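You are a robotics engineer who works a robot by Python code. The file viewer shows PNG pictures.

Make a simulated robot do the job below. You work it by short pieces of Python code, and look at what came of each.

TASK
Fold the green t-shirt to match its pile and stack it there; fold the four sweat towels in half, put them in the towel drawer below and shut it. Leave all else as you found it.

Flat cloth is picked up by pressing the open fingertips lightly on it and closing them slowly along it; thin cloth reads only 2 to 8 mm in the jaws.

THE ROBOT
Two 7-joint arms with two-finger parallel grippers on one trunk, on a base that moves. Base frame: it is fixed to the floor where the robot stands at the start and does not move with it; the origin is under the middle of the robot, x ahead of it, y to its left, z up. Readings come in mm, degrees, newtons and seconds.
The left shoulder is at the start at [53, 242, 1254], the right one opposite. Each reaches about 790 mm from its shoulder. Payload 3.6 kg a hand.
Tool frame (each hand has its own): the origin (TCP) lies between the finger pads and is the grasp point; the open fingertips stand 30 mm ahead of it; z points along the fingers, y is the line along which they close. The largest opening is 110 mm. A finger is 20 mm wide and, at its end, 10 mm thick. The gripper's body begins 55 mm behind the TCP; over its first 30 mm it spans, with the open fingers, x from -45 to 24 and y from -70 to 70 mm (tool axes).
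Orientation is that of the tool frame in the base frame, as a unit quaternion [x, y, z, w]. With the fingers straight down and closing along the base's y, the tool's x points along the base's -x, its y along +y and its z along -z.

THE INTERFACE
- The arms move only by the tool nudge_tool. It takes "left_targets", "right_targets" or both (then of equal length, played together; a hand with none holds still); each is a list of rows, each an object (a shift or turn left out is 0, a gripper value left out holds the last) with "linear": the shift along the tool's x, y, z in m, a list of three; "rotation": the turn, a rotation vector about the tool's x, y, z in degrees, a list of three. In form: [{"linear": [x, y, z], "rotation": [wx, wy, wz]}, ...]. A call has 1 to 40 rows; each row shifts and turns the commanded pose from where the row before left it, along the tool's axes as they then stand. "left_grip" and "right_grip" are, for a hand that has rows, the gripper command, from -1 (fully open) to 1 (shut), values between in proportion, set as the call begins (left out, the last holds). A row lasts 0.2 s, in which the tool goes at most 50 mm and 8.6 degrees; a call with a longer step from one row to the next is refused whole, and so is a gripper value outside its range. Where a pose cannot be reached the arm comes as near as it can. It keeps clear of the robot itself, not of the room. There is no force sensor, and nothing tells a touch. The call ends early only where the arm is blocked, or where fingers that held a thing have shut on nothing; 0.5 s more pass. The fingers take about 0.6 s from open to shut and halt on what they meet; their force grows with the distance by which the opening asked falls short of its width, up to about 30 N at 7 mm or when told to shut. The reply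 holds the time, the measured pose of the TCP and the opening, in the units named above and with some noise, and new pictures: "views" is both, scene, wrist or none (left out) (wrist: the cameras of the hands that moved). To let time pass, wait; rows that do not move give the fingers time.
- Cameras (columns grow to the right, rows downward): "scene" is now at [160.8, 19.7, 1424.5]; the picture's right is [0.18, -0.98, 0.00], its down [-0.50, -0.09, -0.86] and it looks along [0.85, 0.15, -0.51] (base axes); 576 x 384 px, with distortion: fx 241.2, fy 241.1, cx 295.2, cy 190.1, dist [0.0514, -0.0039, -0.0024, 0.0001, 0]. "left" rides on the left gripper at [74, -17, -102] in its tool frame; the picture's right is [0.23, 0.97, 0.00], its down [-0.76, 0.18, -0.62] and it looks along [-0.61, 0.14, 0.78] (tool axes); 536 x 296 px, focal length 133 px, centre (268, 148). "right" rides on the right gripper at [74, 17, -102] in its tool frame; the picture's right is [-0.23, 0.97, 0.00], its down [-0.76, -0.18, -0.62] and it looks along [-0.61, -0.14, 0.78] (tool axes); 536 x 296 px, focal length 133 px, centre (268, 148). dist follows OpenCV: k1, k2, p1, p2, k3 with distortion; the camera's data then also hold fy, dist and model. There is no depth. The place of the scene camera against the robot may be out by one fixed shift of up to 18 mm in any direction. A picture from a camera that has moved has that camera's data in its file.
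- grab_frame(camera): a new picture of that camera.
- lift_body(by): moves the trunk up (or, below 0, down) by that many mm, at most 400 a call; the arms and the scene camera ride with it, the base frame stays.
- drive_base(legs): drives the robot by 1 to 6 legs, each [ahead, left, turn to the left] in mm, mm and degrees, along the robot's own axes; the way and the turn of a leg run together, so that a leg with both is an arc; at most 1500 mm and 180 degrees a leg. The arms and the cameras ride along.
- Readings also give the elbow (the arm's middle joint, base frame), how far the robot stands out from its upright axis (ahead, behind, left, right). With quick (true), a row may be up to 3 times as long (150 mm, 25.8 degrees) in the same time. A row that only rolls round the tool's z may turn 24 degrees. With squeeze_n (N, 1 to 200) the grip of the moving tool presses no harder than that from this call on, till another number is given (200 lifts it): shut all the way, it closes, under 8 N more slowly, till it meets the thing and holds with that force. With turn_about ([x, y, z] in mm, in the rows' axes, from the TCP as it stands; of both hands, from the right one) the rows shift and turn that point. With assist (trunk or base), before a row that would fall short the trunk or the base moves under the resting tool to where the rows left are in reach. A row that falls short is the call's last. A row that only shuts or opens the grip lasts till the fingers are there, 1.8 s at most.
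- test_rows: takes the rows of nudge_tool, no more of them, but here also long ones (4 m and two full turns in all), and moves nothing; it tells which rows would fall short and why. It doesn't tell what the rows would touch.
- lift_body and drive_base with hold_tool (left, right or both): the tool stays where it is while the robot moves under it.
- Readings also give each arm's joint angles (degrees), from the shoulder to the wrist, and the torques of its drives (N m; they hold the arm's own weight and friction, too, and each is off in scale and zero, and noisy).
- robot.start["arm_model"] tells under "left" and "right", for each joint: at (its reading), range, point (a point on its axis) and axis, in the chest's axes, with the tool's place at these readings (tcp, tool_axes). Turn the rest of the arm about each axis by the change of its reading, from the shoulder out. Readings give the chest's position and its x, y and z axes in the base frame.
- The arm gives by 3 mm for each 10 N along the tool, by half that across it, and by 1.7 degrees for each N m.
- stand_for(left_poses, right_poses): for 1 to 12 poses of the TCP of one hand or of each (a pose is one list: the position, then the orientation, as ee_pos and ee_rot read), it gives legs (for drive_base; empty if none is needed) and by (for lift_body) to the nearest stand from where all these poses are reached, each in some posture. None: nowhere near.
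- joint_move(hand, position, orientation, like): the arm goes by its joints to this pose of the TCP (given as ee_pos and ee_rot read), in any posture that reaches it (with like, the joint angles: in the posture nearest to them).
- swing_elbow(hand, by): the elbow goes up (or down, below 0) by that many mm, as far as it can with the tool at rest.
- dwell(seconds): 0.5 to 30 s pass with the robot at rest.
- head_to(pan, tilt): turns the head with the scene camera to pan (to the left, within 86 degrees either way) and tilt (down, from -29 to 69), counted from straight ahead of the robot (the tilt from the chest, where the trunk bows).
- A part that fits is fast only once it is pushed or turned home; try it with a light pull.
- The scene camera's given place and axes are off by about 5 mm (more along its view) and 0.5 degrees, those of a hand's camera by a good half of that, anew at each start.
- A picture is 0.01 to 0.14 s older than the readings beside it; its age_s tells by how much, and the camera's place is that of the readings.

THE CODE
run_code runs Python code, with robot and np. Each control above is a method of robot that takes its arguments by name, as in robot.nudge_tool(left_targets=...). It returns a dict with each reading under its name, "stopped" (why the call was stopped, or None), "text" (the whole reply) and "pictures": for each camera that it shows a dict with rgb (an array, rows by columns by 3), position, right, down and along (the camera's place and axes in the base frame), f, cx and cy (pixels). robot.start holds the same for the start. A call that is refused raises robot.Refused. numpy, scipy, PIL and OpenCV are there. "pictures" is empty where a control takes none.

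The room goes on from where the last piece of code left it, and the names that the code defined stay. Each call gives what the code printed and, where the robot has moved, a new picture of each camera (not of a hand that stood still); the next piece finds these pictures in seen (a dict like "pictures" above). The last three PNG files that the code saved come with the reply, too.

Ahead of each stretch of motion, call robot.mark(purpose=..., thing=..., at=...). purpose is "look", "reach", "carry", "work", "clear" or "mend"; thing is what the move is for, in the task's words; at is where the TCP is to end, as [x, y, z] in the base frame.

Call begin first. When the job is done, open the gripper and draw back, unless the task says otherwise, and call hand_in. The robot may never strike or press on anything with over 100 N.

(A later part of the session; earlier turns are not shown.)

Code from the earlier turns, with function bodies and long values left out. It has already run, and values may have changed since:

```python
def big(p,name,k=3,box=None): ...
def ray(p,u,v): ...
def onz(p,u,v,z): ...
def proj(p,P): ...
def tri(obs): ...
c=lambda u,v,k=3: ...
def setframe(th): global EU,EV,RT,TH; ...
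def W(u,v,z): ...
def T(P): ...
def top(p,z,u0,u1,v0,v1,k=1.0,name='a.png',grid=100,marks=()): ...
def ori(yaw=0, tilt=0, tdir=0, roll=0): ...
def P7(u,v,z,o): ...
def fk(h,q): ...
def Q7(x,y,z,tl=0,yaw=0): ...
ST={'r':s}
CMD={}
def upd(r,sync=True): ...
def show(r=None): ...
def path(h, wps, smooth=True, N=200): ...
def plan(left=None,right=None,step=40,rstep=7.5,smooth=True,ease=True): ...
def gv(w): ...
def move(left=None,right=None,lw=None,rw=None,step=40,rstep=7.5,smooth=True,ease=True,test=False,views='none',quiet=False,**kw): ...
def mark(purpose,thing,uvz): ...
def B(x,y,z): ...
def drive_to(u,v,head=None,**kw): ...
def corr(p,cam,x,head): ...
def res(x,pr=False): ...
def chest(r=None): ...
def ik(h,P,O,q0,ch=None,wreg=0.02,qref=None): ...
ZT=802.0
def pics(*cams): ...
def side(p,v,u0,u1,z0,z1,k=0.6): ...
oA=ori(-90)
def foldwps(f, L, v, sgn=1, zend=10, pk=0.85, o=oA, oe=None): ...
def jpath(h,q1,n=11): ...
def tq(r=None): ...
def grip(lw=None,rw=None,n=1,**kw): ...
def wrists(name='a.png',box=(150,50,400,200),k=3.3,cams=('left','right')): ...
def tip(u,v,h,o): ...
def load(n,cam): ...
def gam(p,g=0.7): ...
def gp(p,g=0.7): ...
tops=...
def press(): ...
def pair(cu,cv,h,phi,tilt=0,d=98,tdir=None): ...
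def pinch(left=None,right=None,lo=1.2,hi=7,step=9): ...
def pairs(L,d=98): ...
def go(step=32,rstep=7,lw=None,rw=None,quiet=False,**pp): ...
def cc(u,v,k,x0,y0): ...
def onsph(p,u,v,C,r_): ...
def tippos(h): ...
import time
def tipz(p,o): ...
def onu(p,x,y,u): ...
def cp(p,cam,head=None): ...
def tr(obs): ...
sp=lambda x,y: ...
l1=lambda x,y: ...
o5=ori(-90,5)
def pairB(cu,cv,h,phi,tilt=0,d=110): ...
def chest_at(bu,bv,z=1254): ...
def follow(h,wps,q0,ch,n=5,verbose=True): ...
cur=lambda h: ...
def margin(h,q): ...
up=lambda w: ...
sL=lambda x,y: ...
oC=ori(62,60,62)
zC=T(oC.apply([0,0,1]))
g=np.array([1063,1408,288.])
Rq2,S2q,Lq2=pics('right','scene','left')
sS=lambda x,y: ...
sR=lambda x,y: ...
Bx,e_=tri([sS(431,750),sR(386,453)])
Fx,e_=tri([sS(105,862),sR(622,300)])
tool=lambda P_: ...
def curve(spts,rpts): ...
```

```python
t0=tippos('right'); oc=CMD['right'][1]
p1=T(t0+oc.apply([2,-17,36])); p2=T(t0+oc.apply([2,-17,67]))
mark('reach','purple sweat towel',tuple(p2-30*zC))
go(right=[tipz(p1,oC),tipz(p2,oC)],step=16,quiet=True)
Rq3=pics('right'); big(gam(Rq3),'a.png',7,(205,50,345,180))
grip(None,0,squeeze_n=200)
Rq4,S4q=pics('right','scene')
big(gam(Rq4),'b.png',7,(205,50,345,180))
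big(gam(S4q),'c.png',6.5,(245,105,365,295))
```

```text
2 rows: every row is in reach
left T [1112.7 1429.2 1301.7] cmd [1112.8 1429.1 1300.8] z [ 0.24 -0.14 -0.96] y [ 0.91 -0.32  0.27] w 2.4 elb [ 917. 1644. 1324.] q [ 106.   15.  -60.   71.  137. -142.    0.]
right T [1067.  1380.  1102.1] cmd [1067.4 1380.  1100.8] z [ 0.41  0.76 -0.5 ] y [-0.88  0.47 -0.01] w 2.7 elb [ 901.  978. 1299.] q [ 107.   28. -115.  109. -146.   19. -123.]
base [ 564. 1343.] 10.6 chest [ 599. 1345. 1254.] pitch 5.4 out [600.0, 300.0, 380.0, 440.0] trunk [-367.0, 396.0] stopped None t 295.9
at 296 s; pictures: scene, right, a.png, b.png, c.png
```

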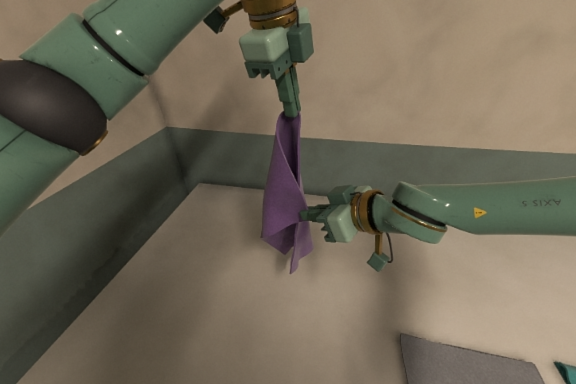

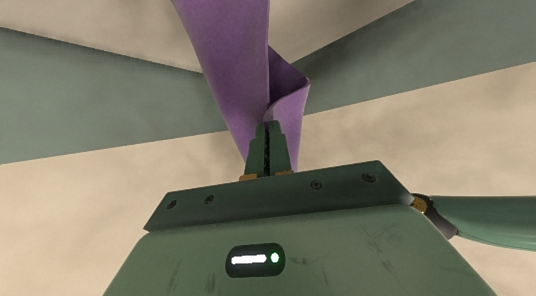

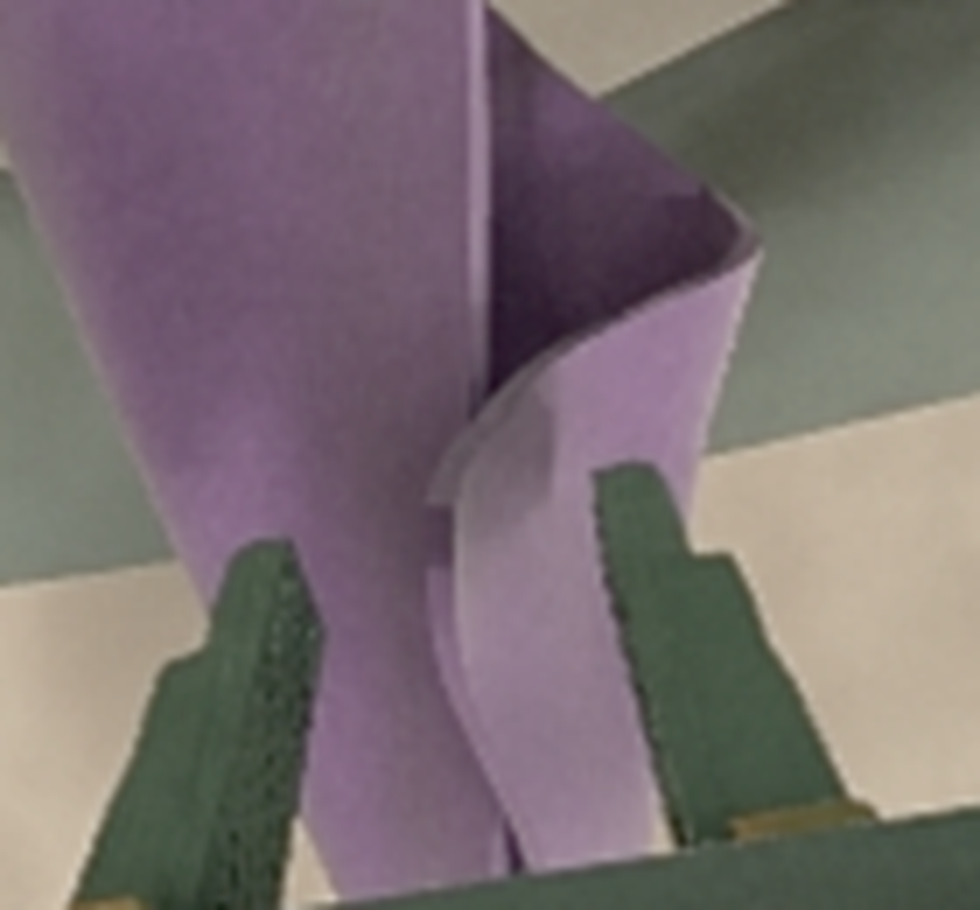

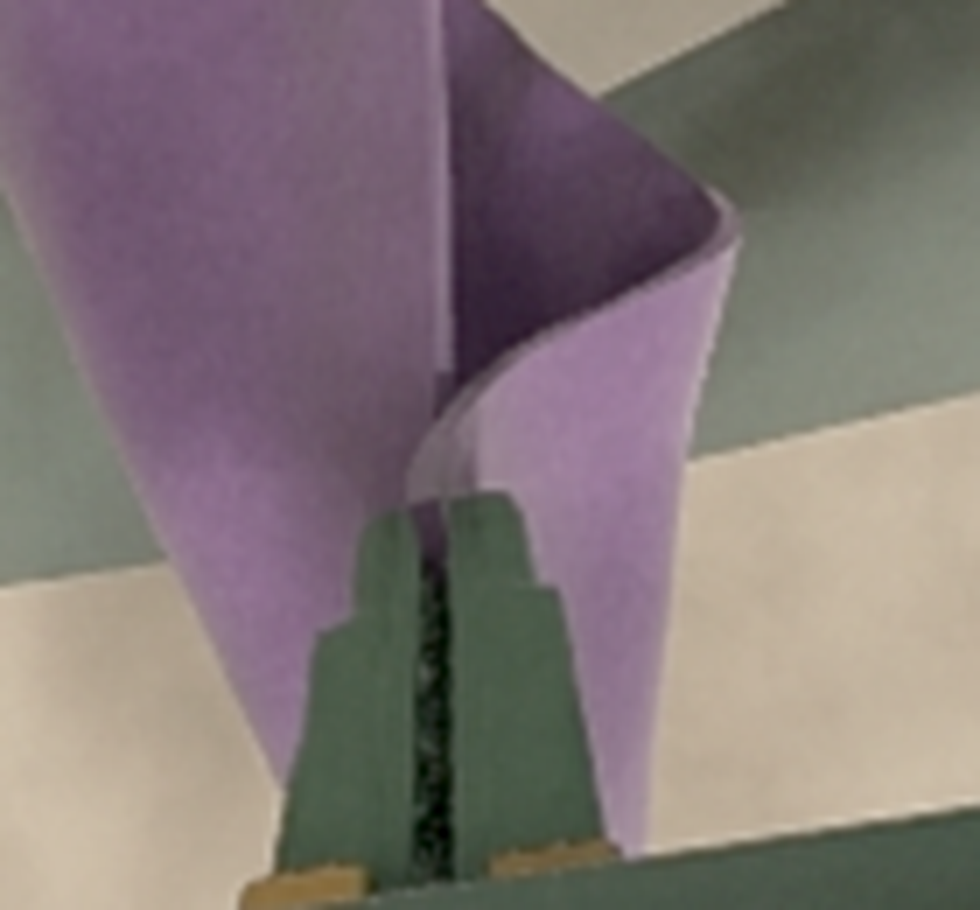

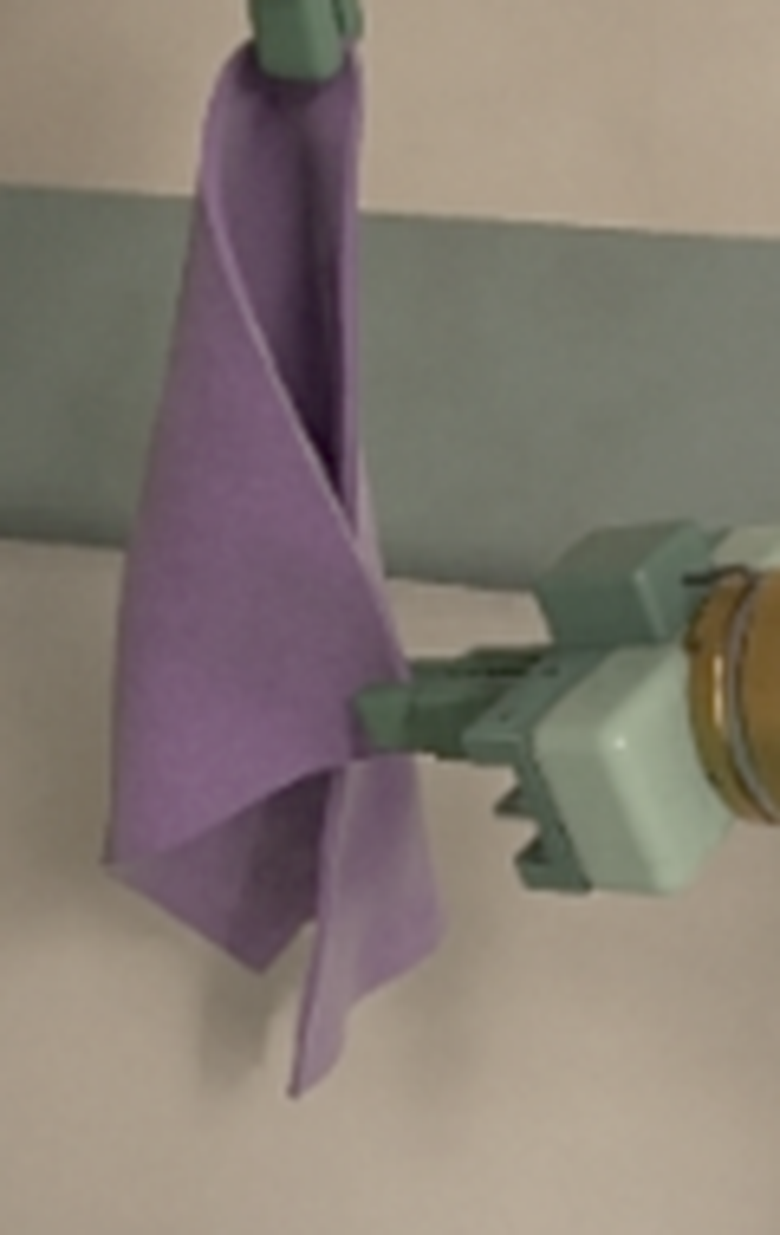

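```python
ql=ST['r']['left_joint angles']; qr=ST['r']['right_joint angles']
seq=[(0,400,22),(-50,320,20),(-160,215,10),(-270,112,0),(-187,140,-6),(-22,15,-9)]
def trial(phi,F,bu,bv,z,verbose=False):
    a_=np.radians(phi); e_=np.array([np.sin(a_),-np.cos(a_)]); ch_=chest_at(bu,bv,z)
    ws=[pairB(*(np.array(F)+s_*e_),h_,phi,t_,108) for s_,h_,t_ in seq]
    sh=np.array([bu-564,bv-1343,z-1254]); out=[]
    for i_,(h,q0) in enumerate((('left',ql),('right',qr))):
        st=(tuple(np.array(cur(h)[0])+sh),cur(h)[1])
        r_=follow(h,[st]+[w[i_] for w in ws],q0,ch_,n=3,verbose=verbose)
        out+= [max(x_[1] for x_ in r_),min(margin(h,x_[0]) for x_ in r_)]
    return np.round(out)
t_=time.time()
for phi,F in [(20,(985,1245)),(35,(1005,1270)),(45,(1015,1290))]:
    for bu,bv,z in [(500,1280,1254),(500,1340,1254),(460,1300,1200),(530,1300,1254),(564,1343,1254)]:
        print(phi,bu,bv,z,trial(phi,F,bu,bv,z))
print(time.time()-t_)
```

```text
20 500 1280 1254 [22.  5.  0.  0.]
20 500 1340 1254 [42.  0.  0.  4.]
20 460 1300 1200 [31.  4.  0.  0.]
20 530 1300 1254 [10.  2.  0.  0.]
20 564 1343 1254 [5. 0. 0. 0.]
35 500 1280 1254 [15.  9.  0.  0.]
35 500 1340 1254 [31.  5.  2.  0.]
35 460 1300 1200 [23.  8. 27.  0.]
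35 530 1300 1254 [1. 8. 0. 0.]
35 564 1343 1254 [ 0. 12.  0.  1.]
45 500 1280 1254 [ 7.  9. 16.  0.]
45 500 1340 1254 [20.  8. 20.  0.]
45 460 1300 1200 [14.  9. 45.  0.]
45 530 1300 1254 [ 0. 21.  8.  0.]
45 564 1343 1254 [ 0. 14.  2.  0.]
11.618242025375366
at 296 s; pictures: none, as the robot has not moved
```

```python
print(trial(33,(1012,1280),564,1343,1254,True))
PH=33; FF=np.array([1012,1280.]); eP=np.array([np.sin(np.radians(PH)),-np.cos(np.radians(PH))]); nP=np.array([np.cos(np.radians(PH)),np.sin(np.radians(PH))])
def pB(L,d):
    w=[pairB(*(FF+s_*eP),h_,PH,t_,d) for s_,h_,t_ in L]; return dict(left=[a_ for a_,b_ in w],right=[b_ for a_,b_ in w])
end=pB([(0,415,22)],102)
Lw=[tip(1112,1385,448,ori(-40,18,-42))]+end['left']; Rw=[tip(1000,1315,360,ori(48,32,35))]+end['right']
pl=plan(Lw,Rw,28,7)
for i_ in range(0,len(pl['left'][1]),2):
    tl_=pl['left'][1][i_]+30*pl['left'][2][i_].apply([0,0,1]); tr_=pl['right'][1][i_]+30*pl['right'][2][i_].apply([0,0,1]); print(i_,round(np.linalg.norm(tl_-tr_)),end=' | ')
rest=pB([(-50,320,20),(-160,215,10),(-270,112,0),(-187,140,-6),(-22,15,-9)],108)
move(left=Lw+rest['left'],right=Rw+rest['right'],test=True);
```

```text
left [1096. 1348. 1230.] q [113.  17. -87.  79. 131. -94. 125.] err 0.0 elb [ 909. 1649. 1345.]
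   left [1070. 1389. 1150.] q [106.  27. -90.  95. 122. -88. 128.] err 0.0 elb [ 903. 1700. 1305.]
   left [1013. 1477. 1047.] q [ 99.  41. -98. 111. 114. -88. 130.] err 0.0 elb [ 872. 1765. 1265.]
   left [ 956. 1565.  944.] q [  90.   51. -106.  118.  102.  -87.  128.] err 0.0 elb [ 831. 1811. 1222.]
   left [1002. 1493.  972.] q [  95.   32. -106.  102.  116.  -96.  132.] err 0.0 elb [ 895. 1728. 1242.]
   left [1093. 1353.  847.] q [  75.  -13. -104.   27.  113.  -92.  104.] err 0.0 elb [ 893. 1489. 1142.]
   right [ 915. 1231. 1230.] q [ 155.   17. -119.  119.  -85.   96. -163.] err 0.0 elb [ 786. 1035. 1508.]
   right [ 889. 1272. 1150.] q [ 144.    9. -117.  124.  -87.   86. -143.] err 0.0 elb [ 831. 1080. 1479.]
   right [ 831. 1360. 1047.] q [ 128.   -7. -114.  121.  -93.   72. -118.] err 0.0 elb [ 882. 1165. 1406.]
   right [ 774. 1448.  944.] q [ 110.  -23. -120.  108. -104.   62. -103.] err 0.0 elb [ 888. 1246. 1308.]
   right [ 821. 1375.  972.] q [ 113.   -3. -122.  121. -104.   55. -110.] err 0.0 elb [ 916. 1142. 1334.]
   right [ 912. 1236.  847.] q [ 101.   17. -143.  109. -107.   38. -132.] err 0.0 elb [ 921. 1028. 1259.]
[ 0. 10.  0.  0.]
0 192 | 2 180 | 4 168 | 6 160 | 8 157 | 10 158 | 12 163 | 14 170 | 16 179 | 18 190 | 20 201 | 40 rows: right hand would fall short: row 26, 27, 28, 29, 30, 31, 40 (row 26: the arm would meet the robot's body; short by 7.0 mm and 0.0 degrees; another posture of the arm reaches the last pose; with assist the robot looks for a place from which the rows are in reach)
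at 298 s; pictures: scene
```

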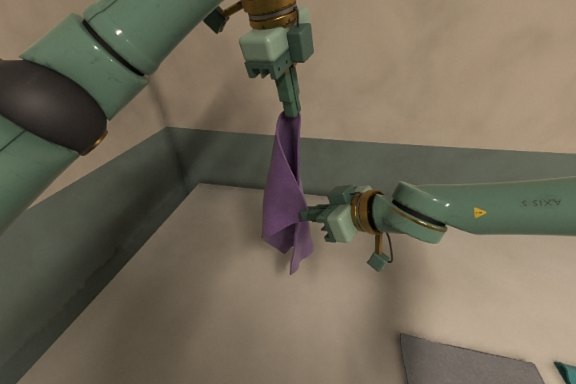

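```python
def setfold(ph,F):
    global PH,FF,eP,nP
    PH=ph; FF=np.array(F,float); a_=np.radians(ph); eP=np.array([np.sin(a_),-np.cos(a_)]); nP=np.array([np.cos(a_),np.sin(a_)])
for ph,F in [(22,(1012,1290)),(16,(1005,1290)),(26,(1022,1300)),(10,(995,1280))]:
    setfold(ph,F)
    end=pB([(0,415,20)],102)
    Lw=[tip(1112,1385,448,ori(-45,18,-45))]+end['left']; Rw=[tip(1000,1320,360,ori(42,32,30))]+end['right']
    rest=pB([(-50,322,18),(-150,228,8),(-235,148,-2),(-175,146,-6),(-100,92,-9),(-22,15,-9)],108)
    print(ph,F,end=' '); move(left=Lw+rest['left'],right=Rw+rest['right'],test=True)
```

```text
22 (1012, 1290) 34 rows: right hand would fall short: row 24, 25, 26, 27 (row 24: the arm would meet the robot's body; short by 5.0 mm and 0.0 degrees; another posture of the arm reaches the last pose; with assist the robot looks for a place from which the rows are in reach)
16 (1005, 1290) 35 rows: left hand would fall short: row 35 (row 35: joint 2 at its end (1 is at the shoulder); short by 5.0 mm and 0.0 degrees; the last pose is in reach with the trunk moved by -200.0 mm; with assist the robot looks for a place from which the rows are in reach)
26 (1022, 1300) 37 rows: right hand would fall short: row 27, 28, 29 (row 27: the arm would meet the robot's body; short by 21.0 mm and 2.0 degrees; another posture of the arm reaches the last pose; with assist the robot looks for a place from which the rows are in reach)
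10 (995, 1280) 35 rows: left hand would fall short: row 35 (row 35: joint 2 at its end (1 is at the shoulder); short by 9.0 mm and 0.0 degrees; the last pose is in reach with the trunk moved by -250.0 mm; with assist the robot looks for a place from which the rows are in reach)
at 298 s; pictures: scene
```

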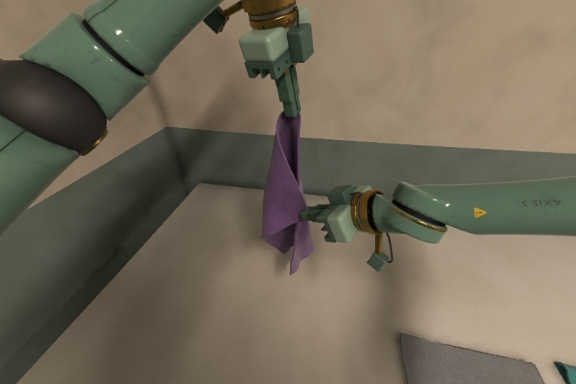

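```python
for ph,F in [(16,(1003,1325)),(18,(1008,1330)),(14,(997,1330)),(16,(1000,1350))]:
    setfold(ph,F)
    end=pB([(0,415,20)],102)
    Lw=[tip(1112,1400,448,ori(-45,18,-45))]+end['left']; Rw=[tip(1000,1340,360,ori(42,32,30))]+end['right']
    rest=pB([(-50,322,18),(-150,228,8),(-240,146,-2),(-175,146,-6),(-100,92,-9),(-18,13,-9),(8,15,-3)],111)
    print(ph,F,end=' '); move(left=Lw+rest['left'],right=Rw+rest['right'],test=True)
```

```text
16 (1003, 1325) 37 rows: every row is in reach
18 (1008, 1330) 37 rows: every row is in reach
14 (997, 1330) 37 rows: every row is in reach
16 (1000, 1350) 37 rows: right hand would fall short: row 28 (row 28: joint 2 at its end (1 is at the shoulder); short by 8.0 mm and 1.0 degrees; another posture of the arm reaches the last pose; with assist the robot looks for a place from which the rows are in reach)
at 298 s; pictures: scene
```

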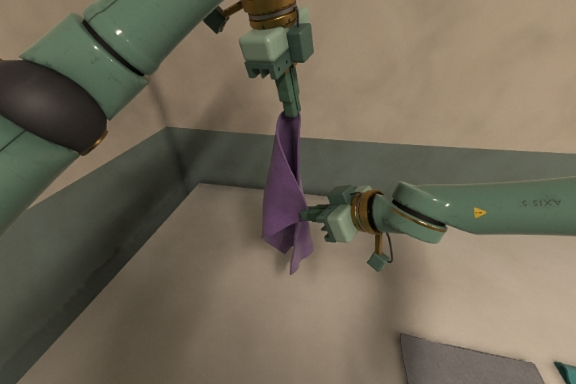

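```python
setfold(17,(1004,1328))
end=pB([(0,415,20)],103)
Lw=[tip(1112,1400,448,ori(-45,18,-45))]+end['left']; Rw=[tip(995,1338,360,ori(42,32,30))]+end['right']
mark('work','purple sweat towel',(1004,1335,ZT+443))
go(left=Lw,right=Rw,step=28,rstep=7.5)
upd(robot.dwell(seconds=0.8),False)
Lq,Rq,S=pics('left','right','scene')
big(gam(S),'a.png',2.5)
big(np.hstack([gam(Lq),gam(Rq)]),'b.png',1.7)
```

```text
18 rows: every row is in reach
left T [1099.2 1368.6 1246. ] cmd [1099.5 1367.9 1245.2] z [ 0.1  -0.33 -0.94] y [-0.28  0.9  -0.34] w 2.4 elb [ 909. 1651. 1348.] q [ 113.   17.  -85.   73.  141. -103.  108.]
right T [ 901.2 1306.6 1245.3] cmd [ 902.5 1307.7 1245.2] z [ 0.11 -0.32 -0.94] y [-0.28  0.9  -0.34] w 2.7 elb [ 800. 1101. 1507.] q [ 152.    5. -113.  106.  -78.  104. -151.]
base [ 564. 1343.] 10.6 chest [ 599. 1345. 1254.] pitch 5.4 out [580.0, 300.0, 380.0, 310.0] trunk [-367.0, 396.0] stopped None t 301.9
at 303 s; pictures: scene, right, left, a.png, b.png
```

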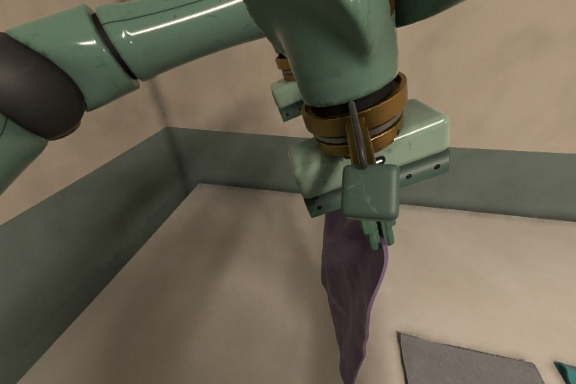

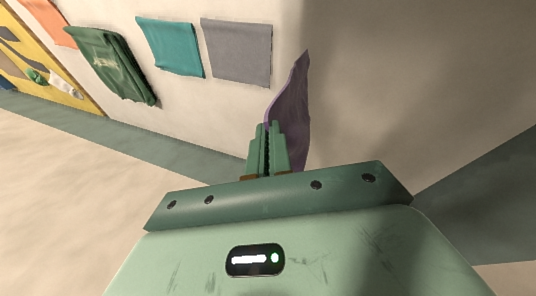

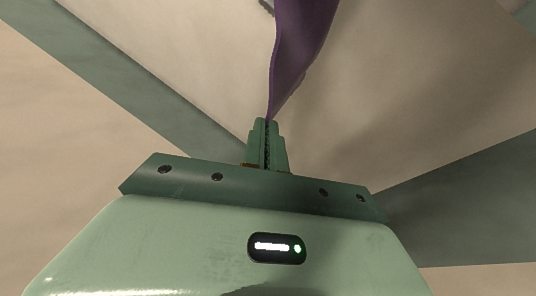

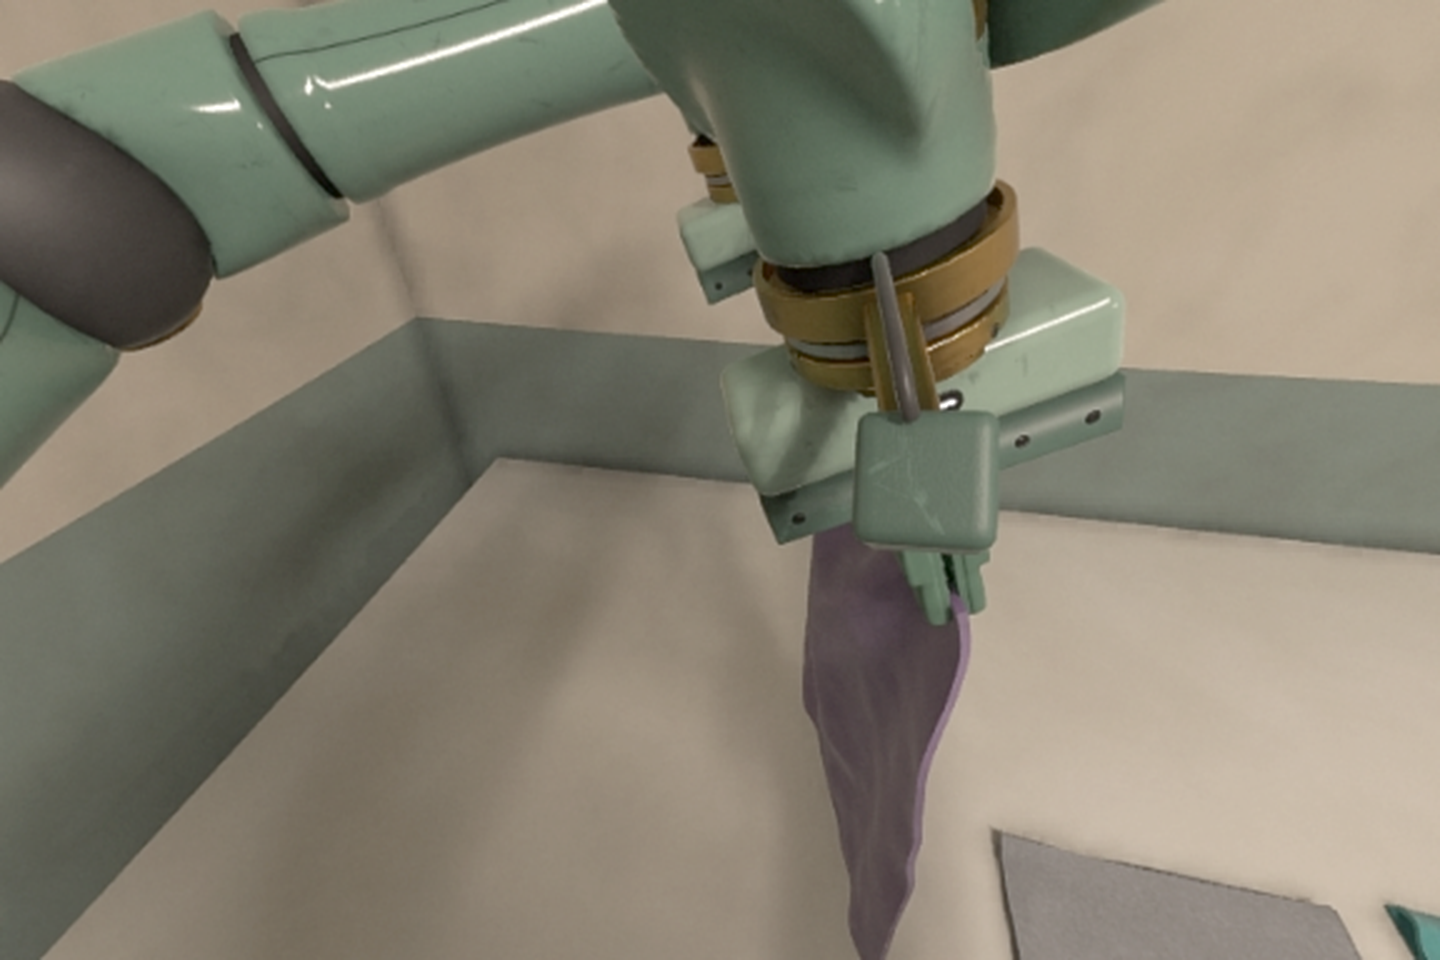

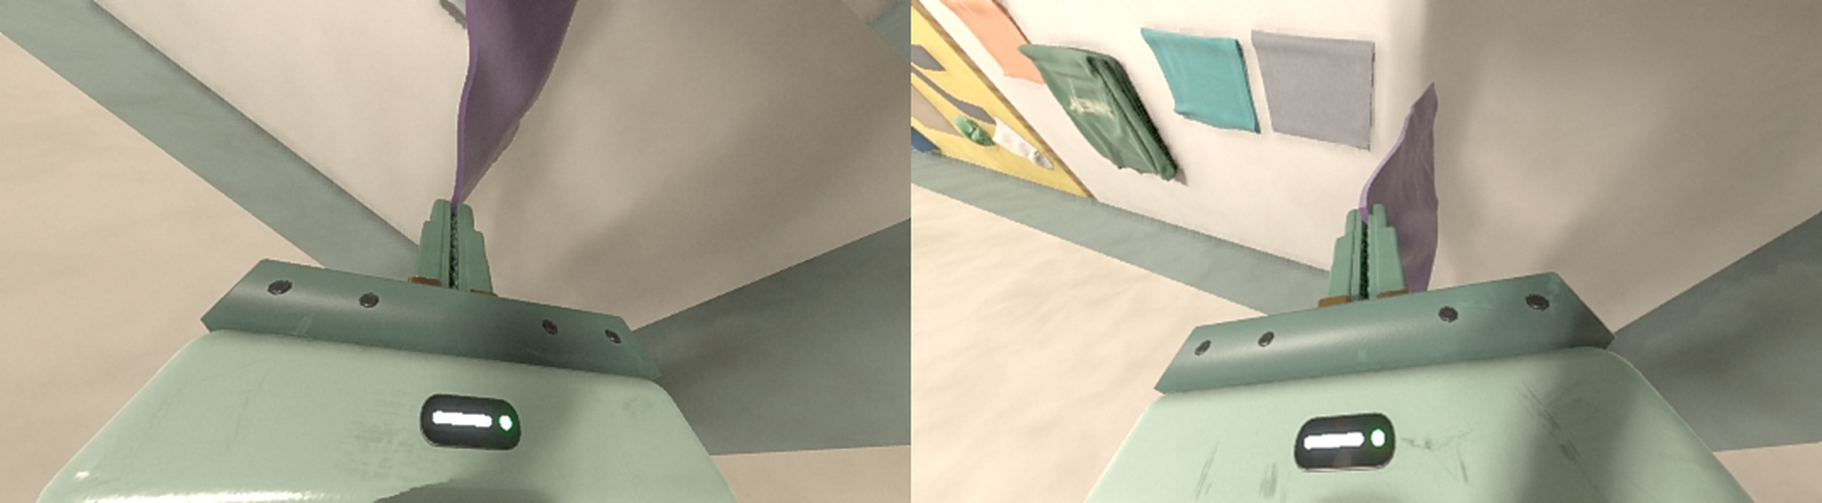

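```python
dp=110.5
mark('work','purple sweat towel',tuple(FF-240*eP)+(ZT+168,))
go(**pB([(-9,354,20),(-56,308,18),(-150,220,8),(-240,138,-2)],dp),step=28)
upd(robot.head_to(pan=5,tilt=55),False)
P=pics('left','right','scene')
tops([P[2],P[0],P[1]],ZT+3,760,1200,1200,1640,1.4)
```

```text
10 rows: every row is in reach
left T [1038.1 1590.2  971.1] cmd [1039.8 1588.8  970. ] z [-0.01  0.04 -1.  ] y [-0.29  0.96  0.04] w 2.4 elb [ 852. 1793. 1226.] q [ 90.  46. -99. 100. 112. -96. 100.]
right T [ 828.7 1523.6  969.7] cmd [ 828.5 1524.2  970. ] z [-0.    0.03 -1.  ] y [-0.29  0.96  0.03] w 2.7 elb [ 893. 1253. 1260.] q [  99.  -24. -110.   88. -109.   80. -109.]
base [ 564. 1343.] 10.6 chest [ 598. 1345. 1255.] pitch 5.4 out [530.0, 300.0, 520.0, 310.0] trunk [-367.0, 396.0] stopped None t 306.0
at 307 s; pictures: scene, right, left, a.png
```

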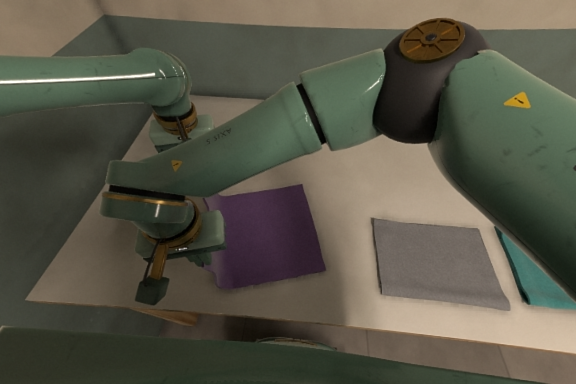

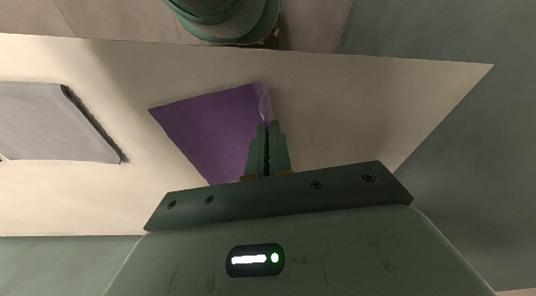

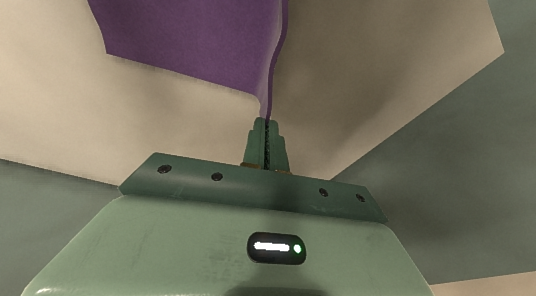

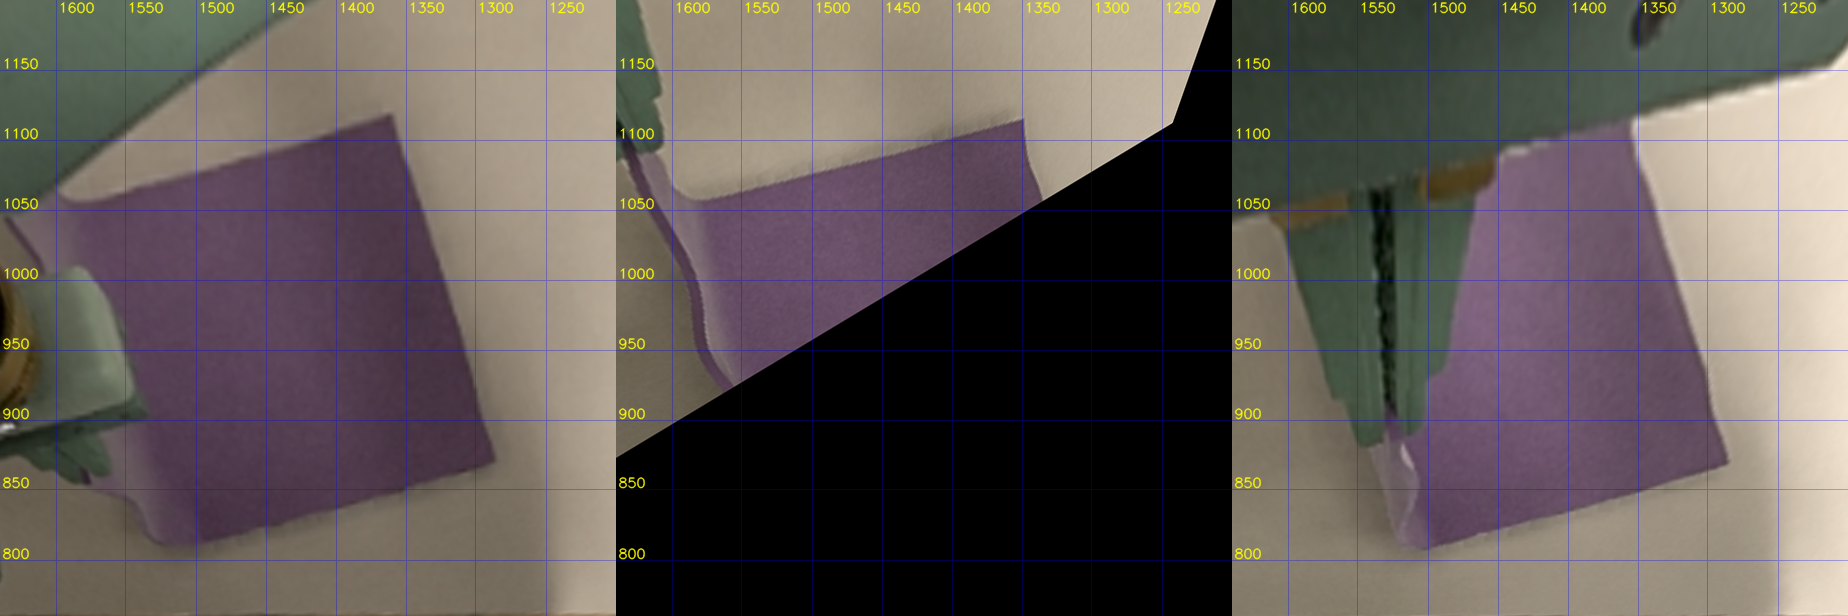

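```python
w1=pB([(-178,140,-6)],dp)
setfold(16.5,(998,1325)); w2=pB([(-98,90,-9)],dp)
setfold(16,(993.5,1323)); w3=pB([(-15,13,-9)],dp)
mark('work','purple sweat towel',tuple(FF-12*eP)+(ZT+43,))
go(left=w1['left']+w2['left']+w3['left'],right=w1['right']+w2['right']+w3['right'],step=28)
P=pics('left','right','scene')
tops([P[2],P[0],P[1]],ZT+5,790,1170,1230,1610,1.6)
wrists('b.png')
```

```text
7 rows: every row is in reach
left T [1096.5 1364.5  845. ] cmd [1096.9 1363.4  844.6] z [-0.05  0.16 -0.99] y [-0.28  0.95  0.16] w 2.4 elb [ 900. 1510. 1139.] q [  75.   -9. -101.   35.  107.  -92.   92.]
right T [ 886.1 1302.   843.9] cmd [ 884.4 1302.4  844.6] z [-0.03  0.15 -0.99] y [-0.28  0.95  0.15] w 2.7 elb [ 920. 1039. 1199.] q [  89.   16. -127.  110. -128.   56. -108.]
base [ 564. 1343.] 10.6 chest [ 598. 1345. 1253.] pitch 5.4 out [600.0, 300.0, 300.0, 370.0] trunk [-367.0, 396.0] stopped None t 310.4
at 311 s; pictures: scene, right, left, a.png, b.png
```

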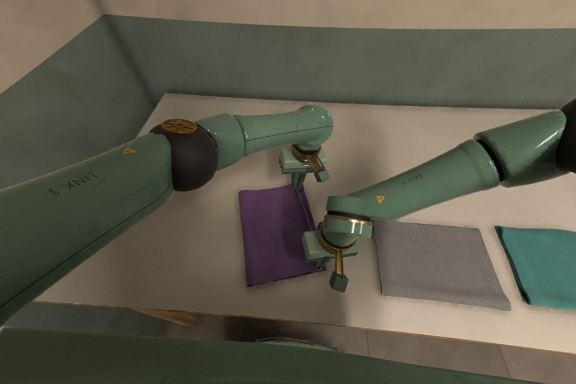

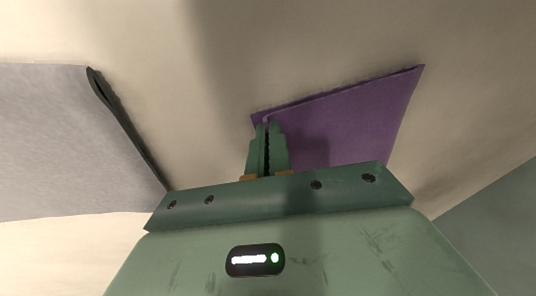

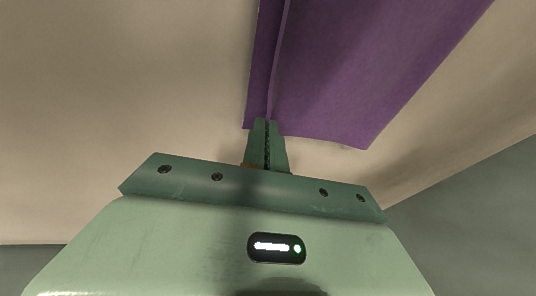

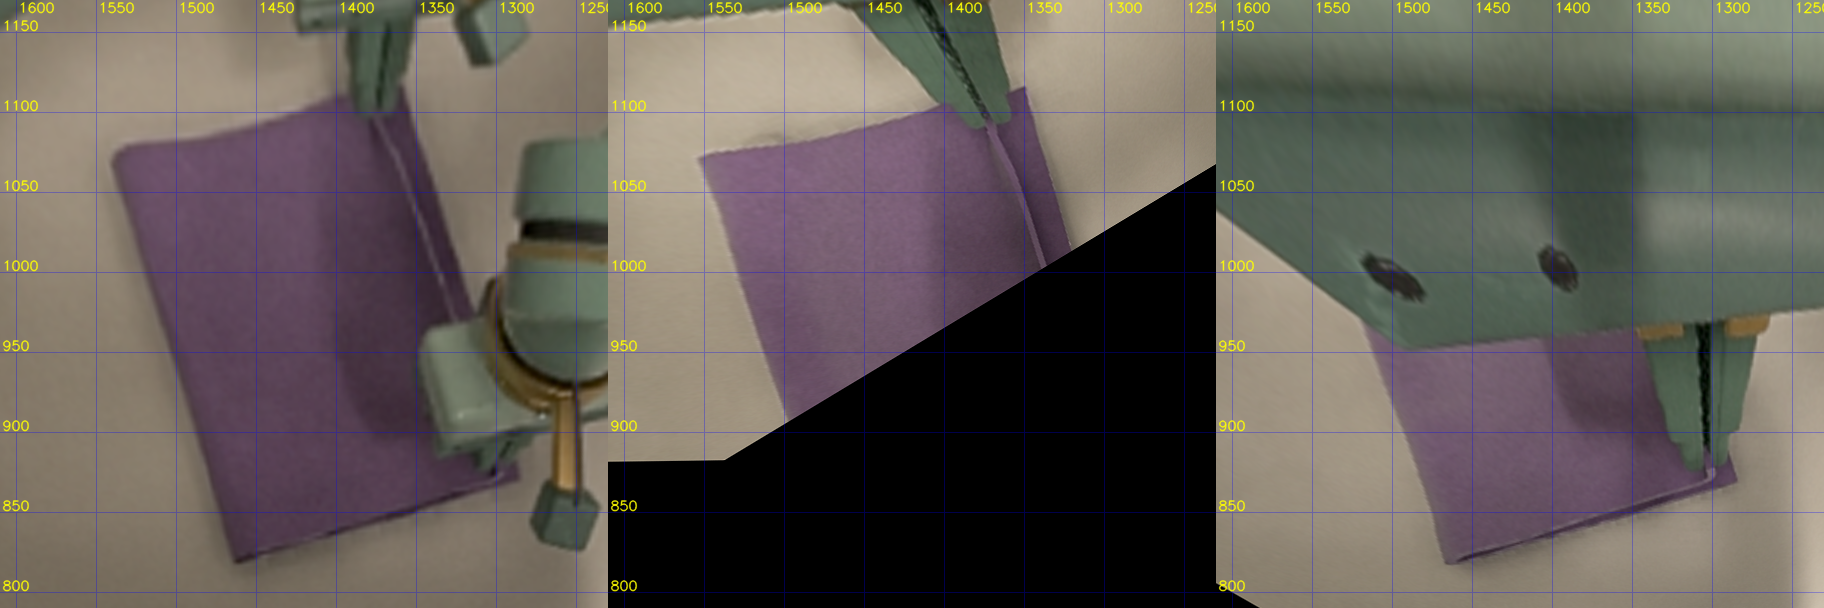

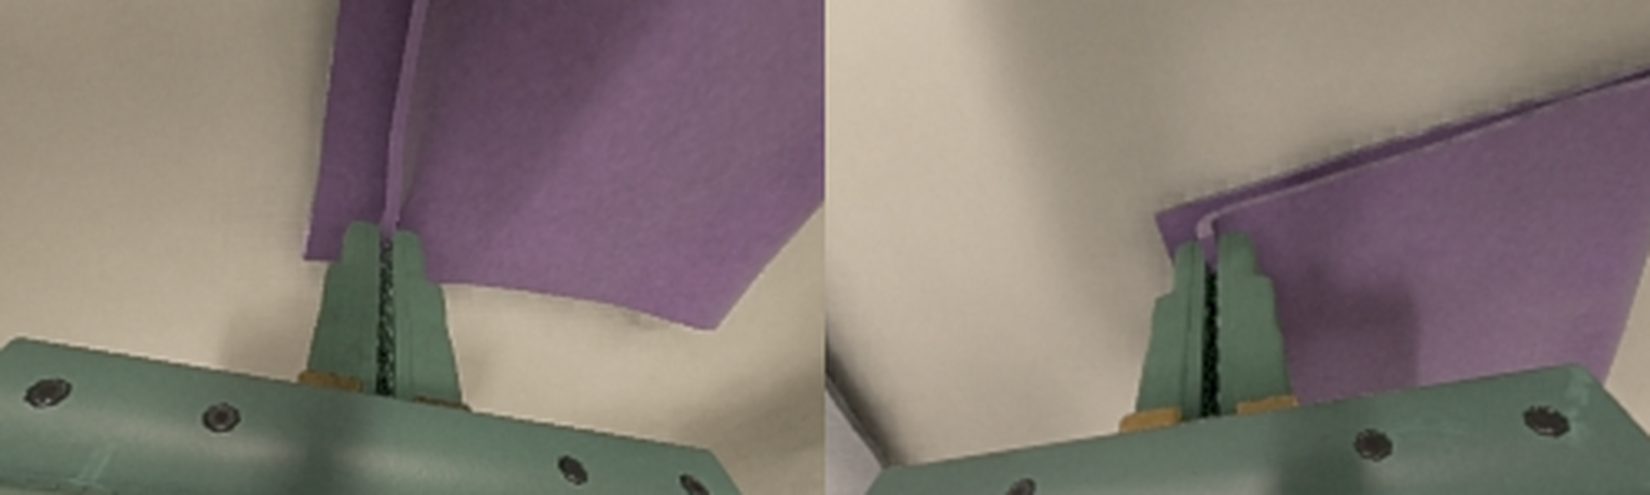

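```python
def pB2(sl,sr,h,t,dl=dp,dr=dp):
    return dict(left=[pairB(*(FF+sl*eP),h,PH,t,dl)[0]],right=[pairB(*(FF+sr*eP),h,PH,t,dr)[1]])
move(**pB2(-8,-14,13,-9,dp,dp+2),step=10,quiet=True)
mark('clear','purple sweat towel',tuple(FF)+(ZT+170,))
move(**pB2(0,-6,15,-4,dp,dp+2),lw=36,rw=36,step=4,quiet=True)
a1=pB2(1,-5,45,-3); a2=pB2(-15,-15,140,0)
move(left=a1['left']+a2['left'],right=a1['right']+a2['right'],step=30)
P=pics('left','right','scene')
tops([P[2],P[0],P[1]],ZT+5,790,1170,1230,1610,1.6)
```

```text
left T [1095.9 1369.2  972.7] cmd [1095.6 1367.9  972. ] z [-0.    0.01 -1.  ] y [-0.28  0.96  0.01] w 35.4 elb [ 928. 1600. 1213.] q [ 89.   8. -97.  67. 116. -97. 106.]
right T [ 884.1 1306.   971.9] cmd [ 883.1 1307.   972. ] z [ 0.  0. -1.] y [-0.28  0.96 -0.  ] w 35.6 elb [ 923. 1056. 1303.] q [ 108.   13. -120.  121. -114.   72. -110.]
base [ 564. 1343.] 10.6 chest [ 598. 1345. 1254.] pitch 5.4 out [590.0, 300.0, 330.0, 360.0] trunk [-367.0, 396.0] stopped None t 313.6
at 314 s; pictures: scene, right, left, a.png
```

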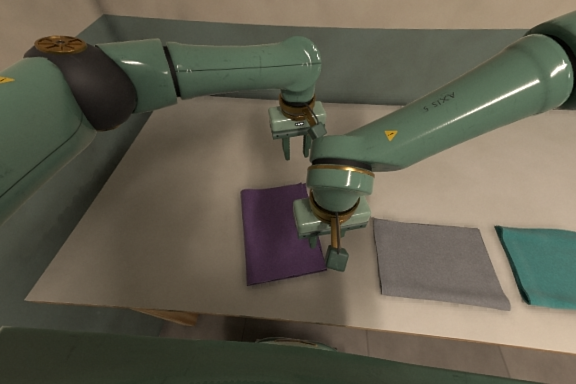

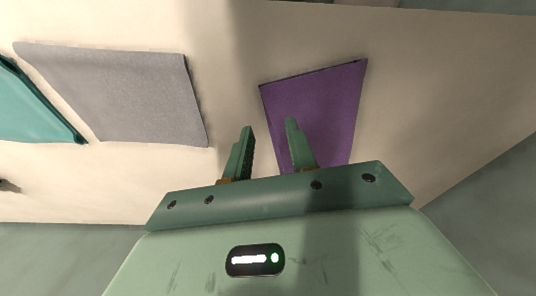

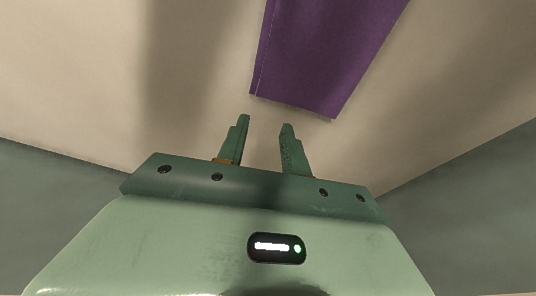

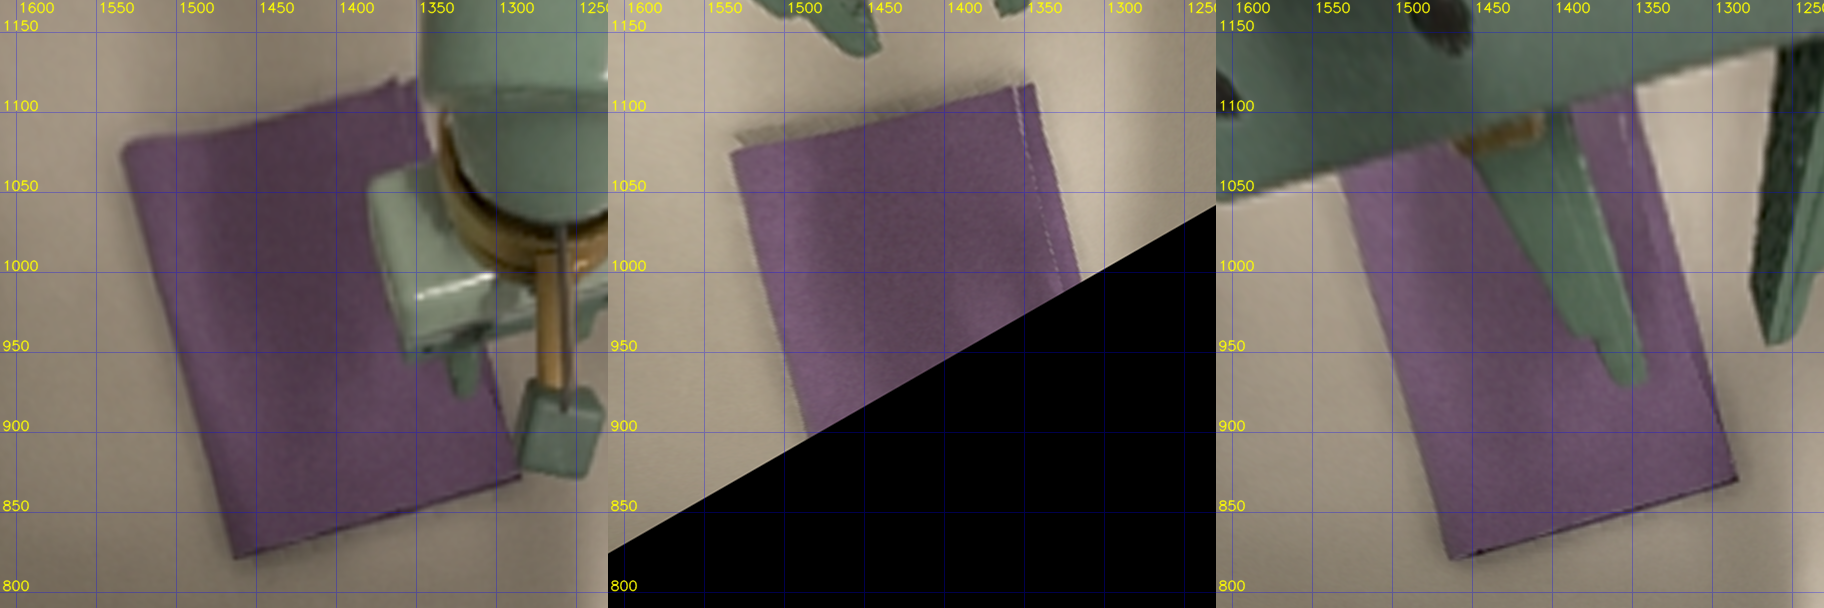

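```python
ql=ST['r']['left_joint angles']; qr=ST['r']['right_joint angles']
for bu,bv,z in [(230,10,1145),(230,60,1145),(200,30,1100)]:
    ch=chest_at(bu,bv,z); sh=np.array([bu-564,bv-1343,z-1254]); print(bu,bv,z)
    stl=(tuple(np.array(cur('left')[0])+sh),cur('left')[1]); str_=(tuple(np.array(cur('right')[0])+sh),cur('right')[1])
    for tl_ in (60,80):
        oh=ori(-90,tl_); print(' tilt',tl_)
        follow('left',[stl,tipz((690,252,735),oh),tipz((745,252,703),oh),tipz((580,252,703),oh),tipz((415,252,703),oh)],ql,ch,n=4)
    follow('right',[str_,tip(720,-120,90,oA),tip(812,-120,0,o5)],qr,ch,n=4)
```

```text
230 10 1145
 tilt 60
   left [664. 252. 750.] q [  87.   40. -147.  120.    9. -100.   77.] err 0.0 elb [ 552.  439. 1059.]
   left [719. 252. 718.] q [  87.   34. -147.  106.    8.  -88.   78.] err 0.0 elb [ 571.  411. 1054.]
   left [554. 252. 718.] q [  67.   43. -145.  123.    4. -119.   83.] err 0.0 elb [502. 452. 989.]
   left [389. 252. 718.] q [  35.   46. -139.  122.   -5. -144.   92.] err 0.0 elb [390. 462. 922.]
 tilt 80
   left [660. 252. 740.] q [  74.   34. -147.  108.    6. -125.   96.] err 0.0 elb [ 545.  413. 1002.]
   left [715. 252. 708.] q [  74.   28. -147.   94.    5. -112.   96.] err 0.0 elb [559. 385. 996.]
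   left [550. 252. 708.] q [  54.   38. -140.  107.    0. -140.   99.] err 0.0 elb [476. 430. 940.]
   left [385. 252. 708.] q [  23.   42. -130.  104.   -8. -159.  107.] err 0.0 elb [352. 442. 896.]
   right [ 720. -120.  922.] q [ 112.   31. -110.  103. -109.   88.  -47.] err 0.0 elb [ 594. -369. 1187.]
   right [ 809. -120.  832.] q [  99.   22. -112.   77. -112.   77.  -55.] err 0.0 elb [ 615. -323. 1126.]
230 60 1145
 tilt 60
   left [664. 252. 750.] q [  87.   28. -147.  120.   22. -109.   85.] err 0.0 elb [ 585.  434. 1053.]
   left [719. 252. 718.] q [  87.   24. -147.  106.   18.  -94.   81.] err 0.0 elb [ 593.  414. 1050.]
   left [554. 252. 718.] q [  65.   33. -142.  122.   17. -129.   88.] err 0.0 elb [524. 457. 967.]
   left [389. 252. 718.] q [  32.   37. -136.  121.    7. -154.   95.] err 0.0 elb [395. 473. 891.]
 tilt 80
   left [660. 252. 740.] q [  74.   24. -147.  107.   19. -134.  101.] err 0.0 elb [566. 416. 993.]
   left [715. 252. 708.] q [  74.   20. -147.   93.   14. -117.   97.] err 0.0 elb [573. 394. 989.]
   left [550. 252. 708.] q [  53.   30. -138.  106.    9. -147.  101.] err 0.0 elb [487. 442. 921.]
   left [385. 252. 708.] q [  22.   34. -128.  103.   -2. -164.  105.] err 0.0 elb [353. 458. 873.]
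   right [ 720. -120.  922.] q [ 114.   39. -113.  105. -109.   88.  -52.] err 0.0 elb [ 572. -356. 1190.]
   right [ 809. -120.  832.] q [ 100.   29. -113.   80. -111.   76.  -59.] err 0.0 elb [ 602. -308. 1131.]
200 30 1100
 tilt 60
   left [664. 252. 750.] q [  97.   38. -147.  127.   18. -102.   76.] err 0.0 elb [ 553.  450. 1049.]
   left [719. 252. 718.] q [  97.   32. -147.  113.   15.  -89.   75.] err 0.0 elb [ 568.  424. 1045.]
   left [554. 252. 718.] q [  76.   42. -144.  132.   12. -124.   82.] err 0.0 elb [506. 468. 966.]
   left [389. 252. 718.] q [  40.   46. -139.  133.    1. -152.   89.] err 0.0 elb [386. 482. 881.]
 tilt 80
   left [660. 252. 740.] q [  84.   34. -147.  116.   12. -127.   94.] err 0.0 elb [547. 431. 989.]
   left [715. 252. 708.] q [  84.   28. -147.  102.    9. -114.   93.] err 0.0 elb [560. 405. 985.]
   left [550. 252. 708.] q [  62.   39. -140.  118.    4. -143.   95.] err 0.0 elb [479. 453. 914.]
   left [385. 252. 708.] q [  30.   43. -132.  116.   -6. -164.  101.] err 0.0 elb [352. 468. 858.]
   right [ 720. -120.  922.] q [ 119.   33. -110.  100. -105.   93.  -55.] err 0.0 elb [ 567. -359. 1167.]
   right [ 809. -120.  832.] q [ 107.   24. -111.   76. -109.   81.  -61.] err 0.0 elb [ 596. -314. 1107.]
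at 314 s; pictures: none, as the robot has not moved
```

```python
mark('reach','towel drawer',(762,36,972))
drive_to(230,10)
upd(robot.head_to(pan=22,tilt=55))
P=pics('left','right','scene')
big(gam(P[2]),'a.png',2.5)
big(np.hstack([gam(P[0]),gam(P[1])]),'b.png',1.7)
```

```text
left T [753.7  42.3 971.9] cmd [753.7  42.3 971.9] z [ 0.  0. -1.] y [-0.27  0.96  0.  ] w 35.4 elb [ 587.  275. 1212.] q [ 89.   8. -97.  67. 116. -96. 106.]
right T [542.2 -19.1 971.3] cmd [542.2 -19.1 971.3] z [ 0.  0. -1.] y [-0.27  0.96 -0.  ] w 35.6 elb [ 579. -269. 1302.] q [ 107.   13. -120.  121. -114.   72. -110.]
base [224.  22.] 10.2 chest [ 257.   21. 1254.] pitch 5.4 out [590.0, 320.0, 330.0, 360.0] trunk [-367.0, 396.0] stopped None t 322.2
at 323 s; pictures: scene, right, left, a.png, b.png
```

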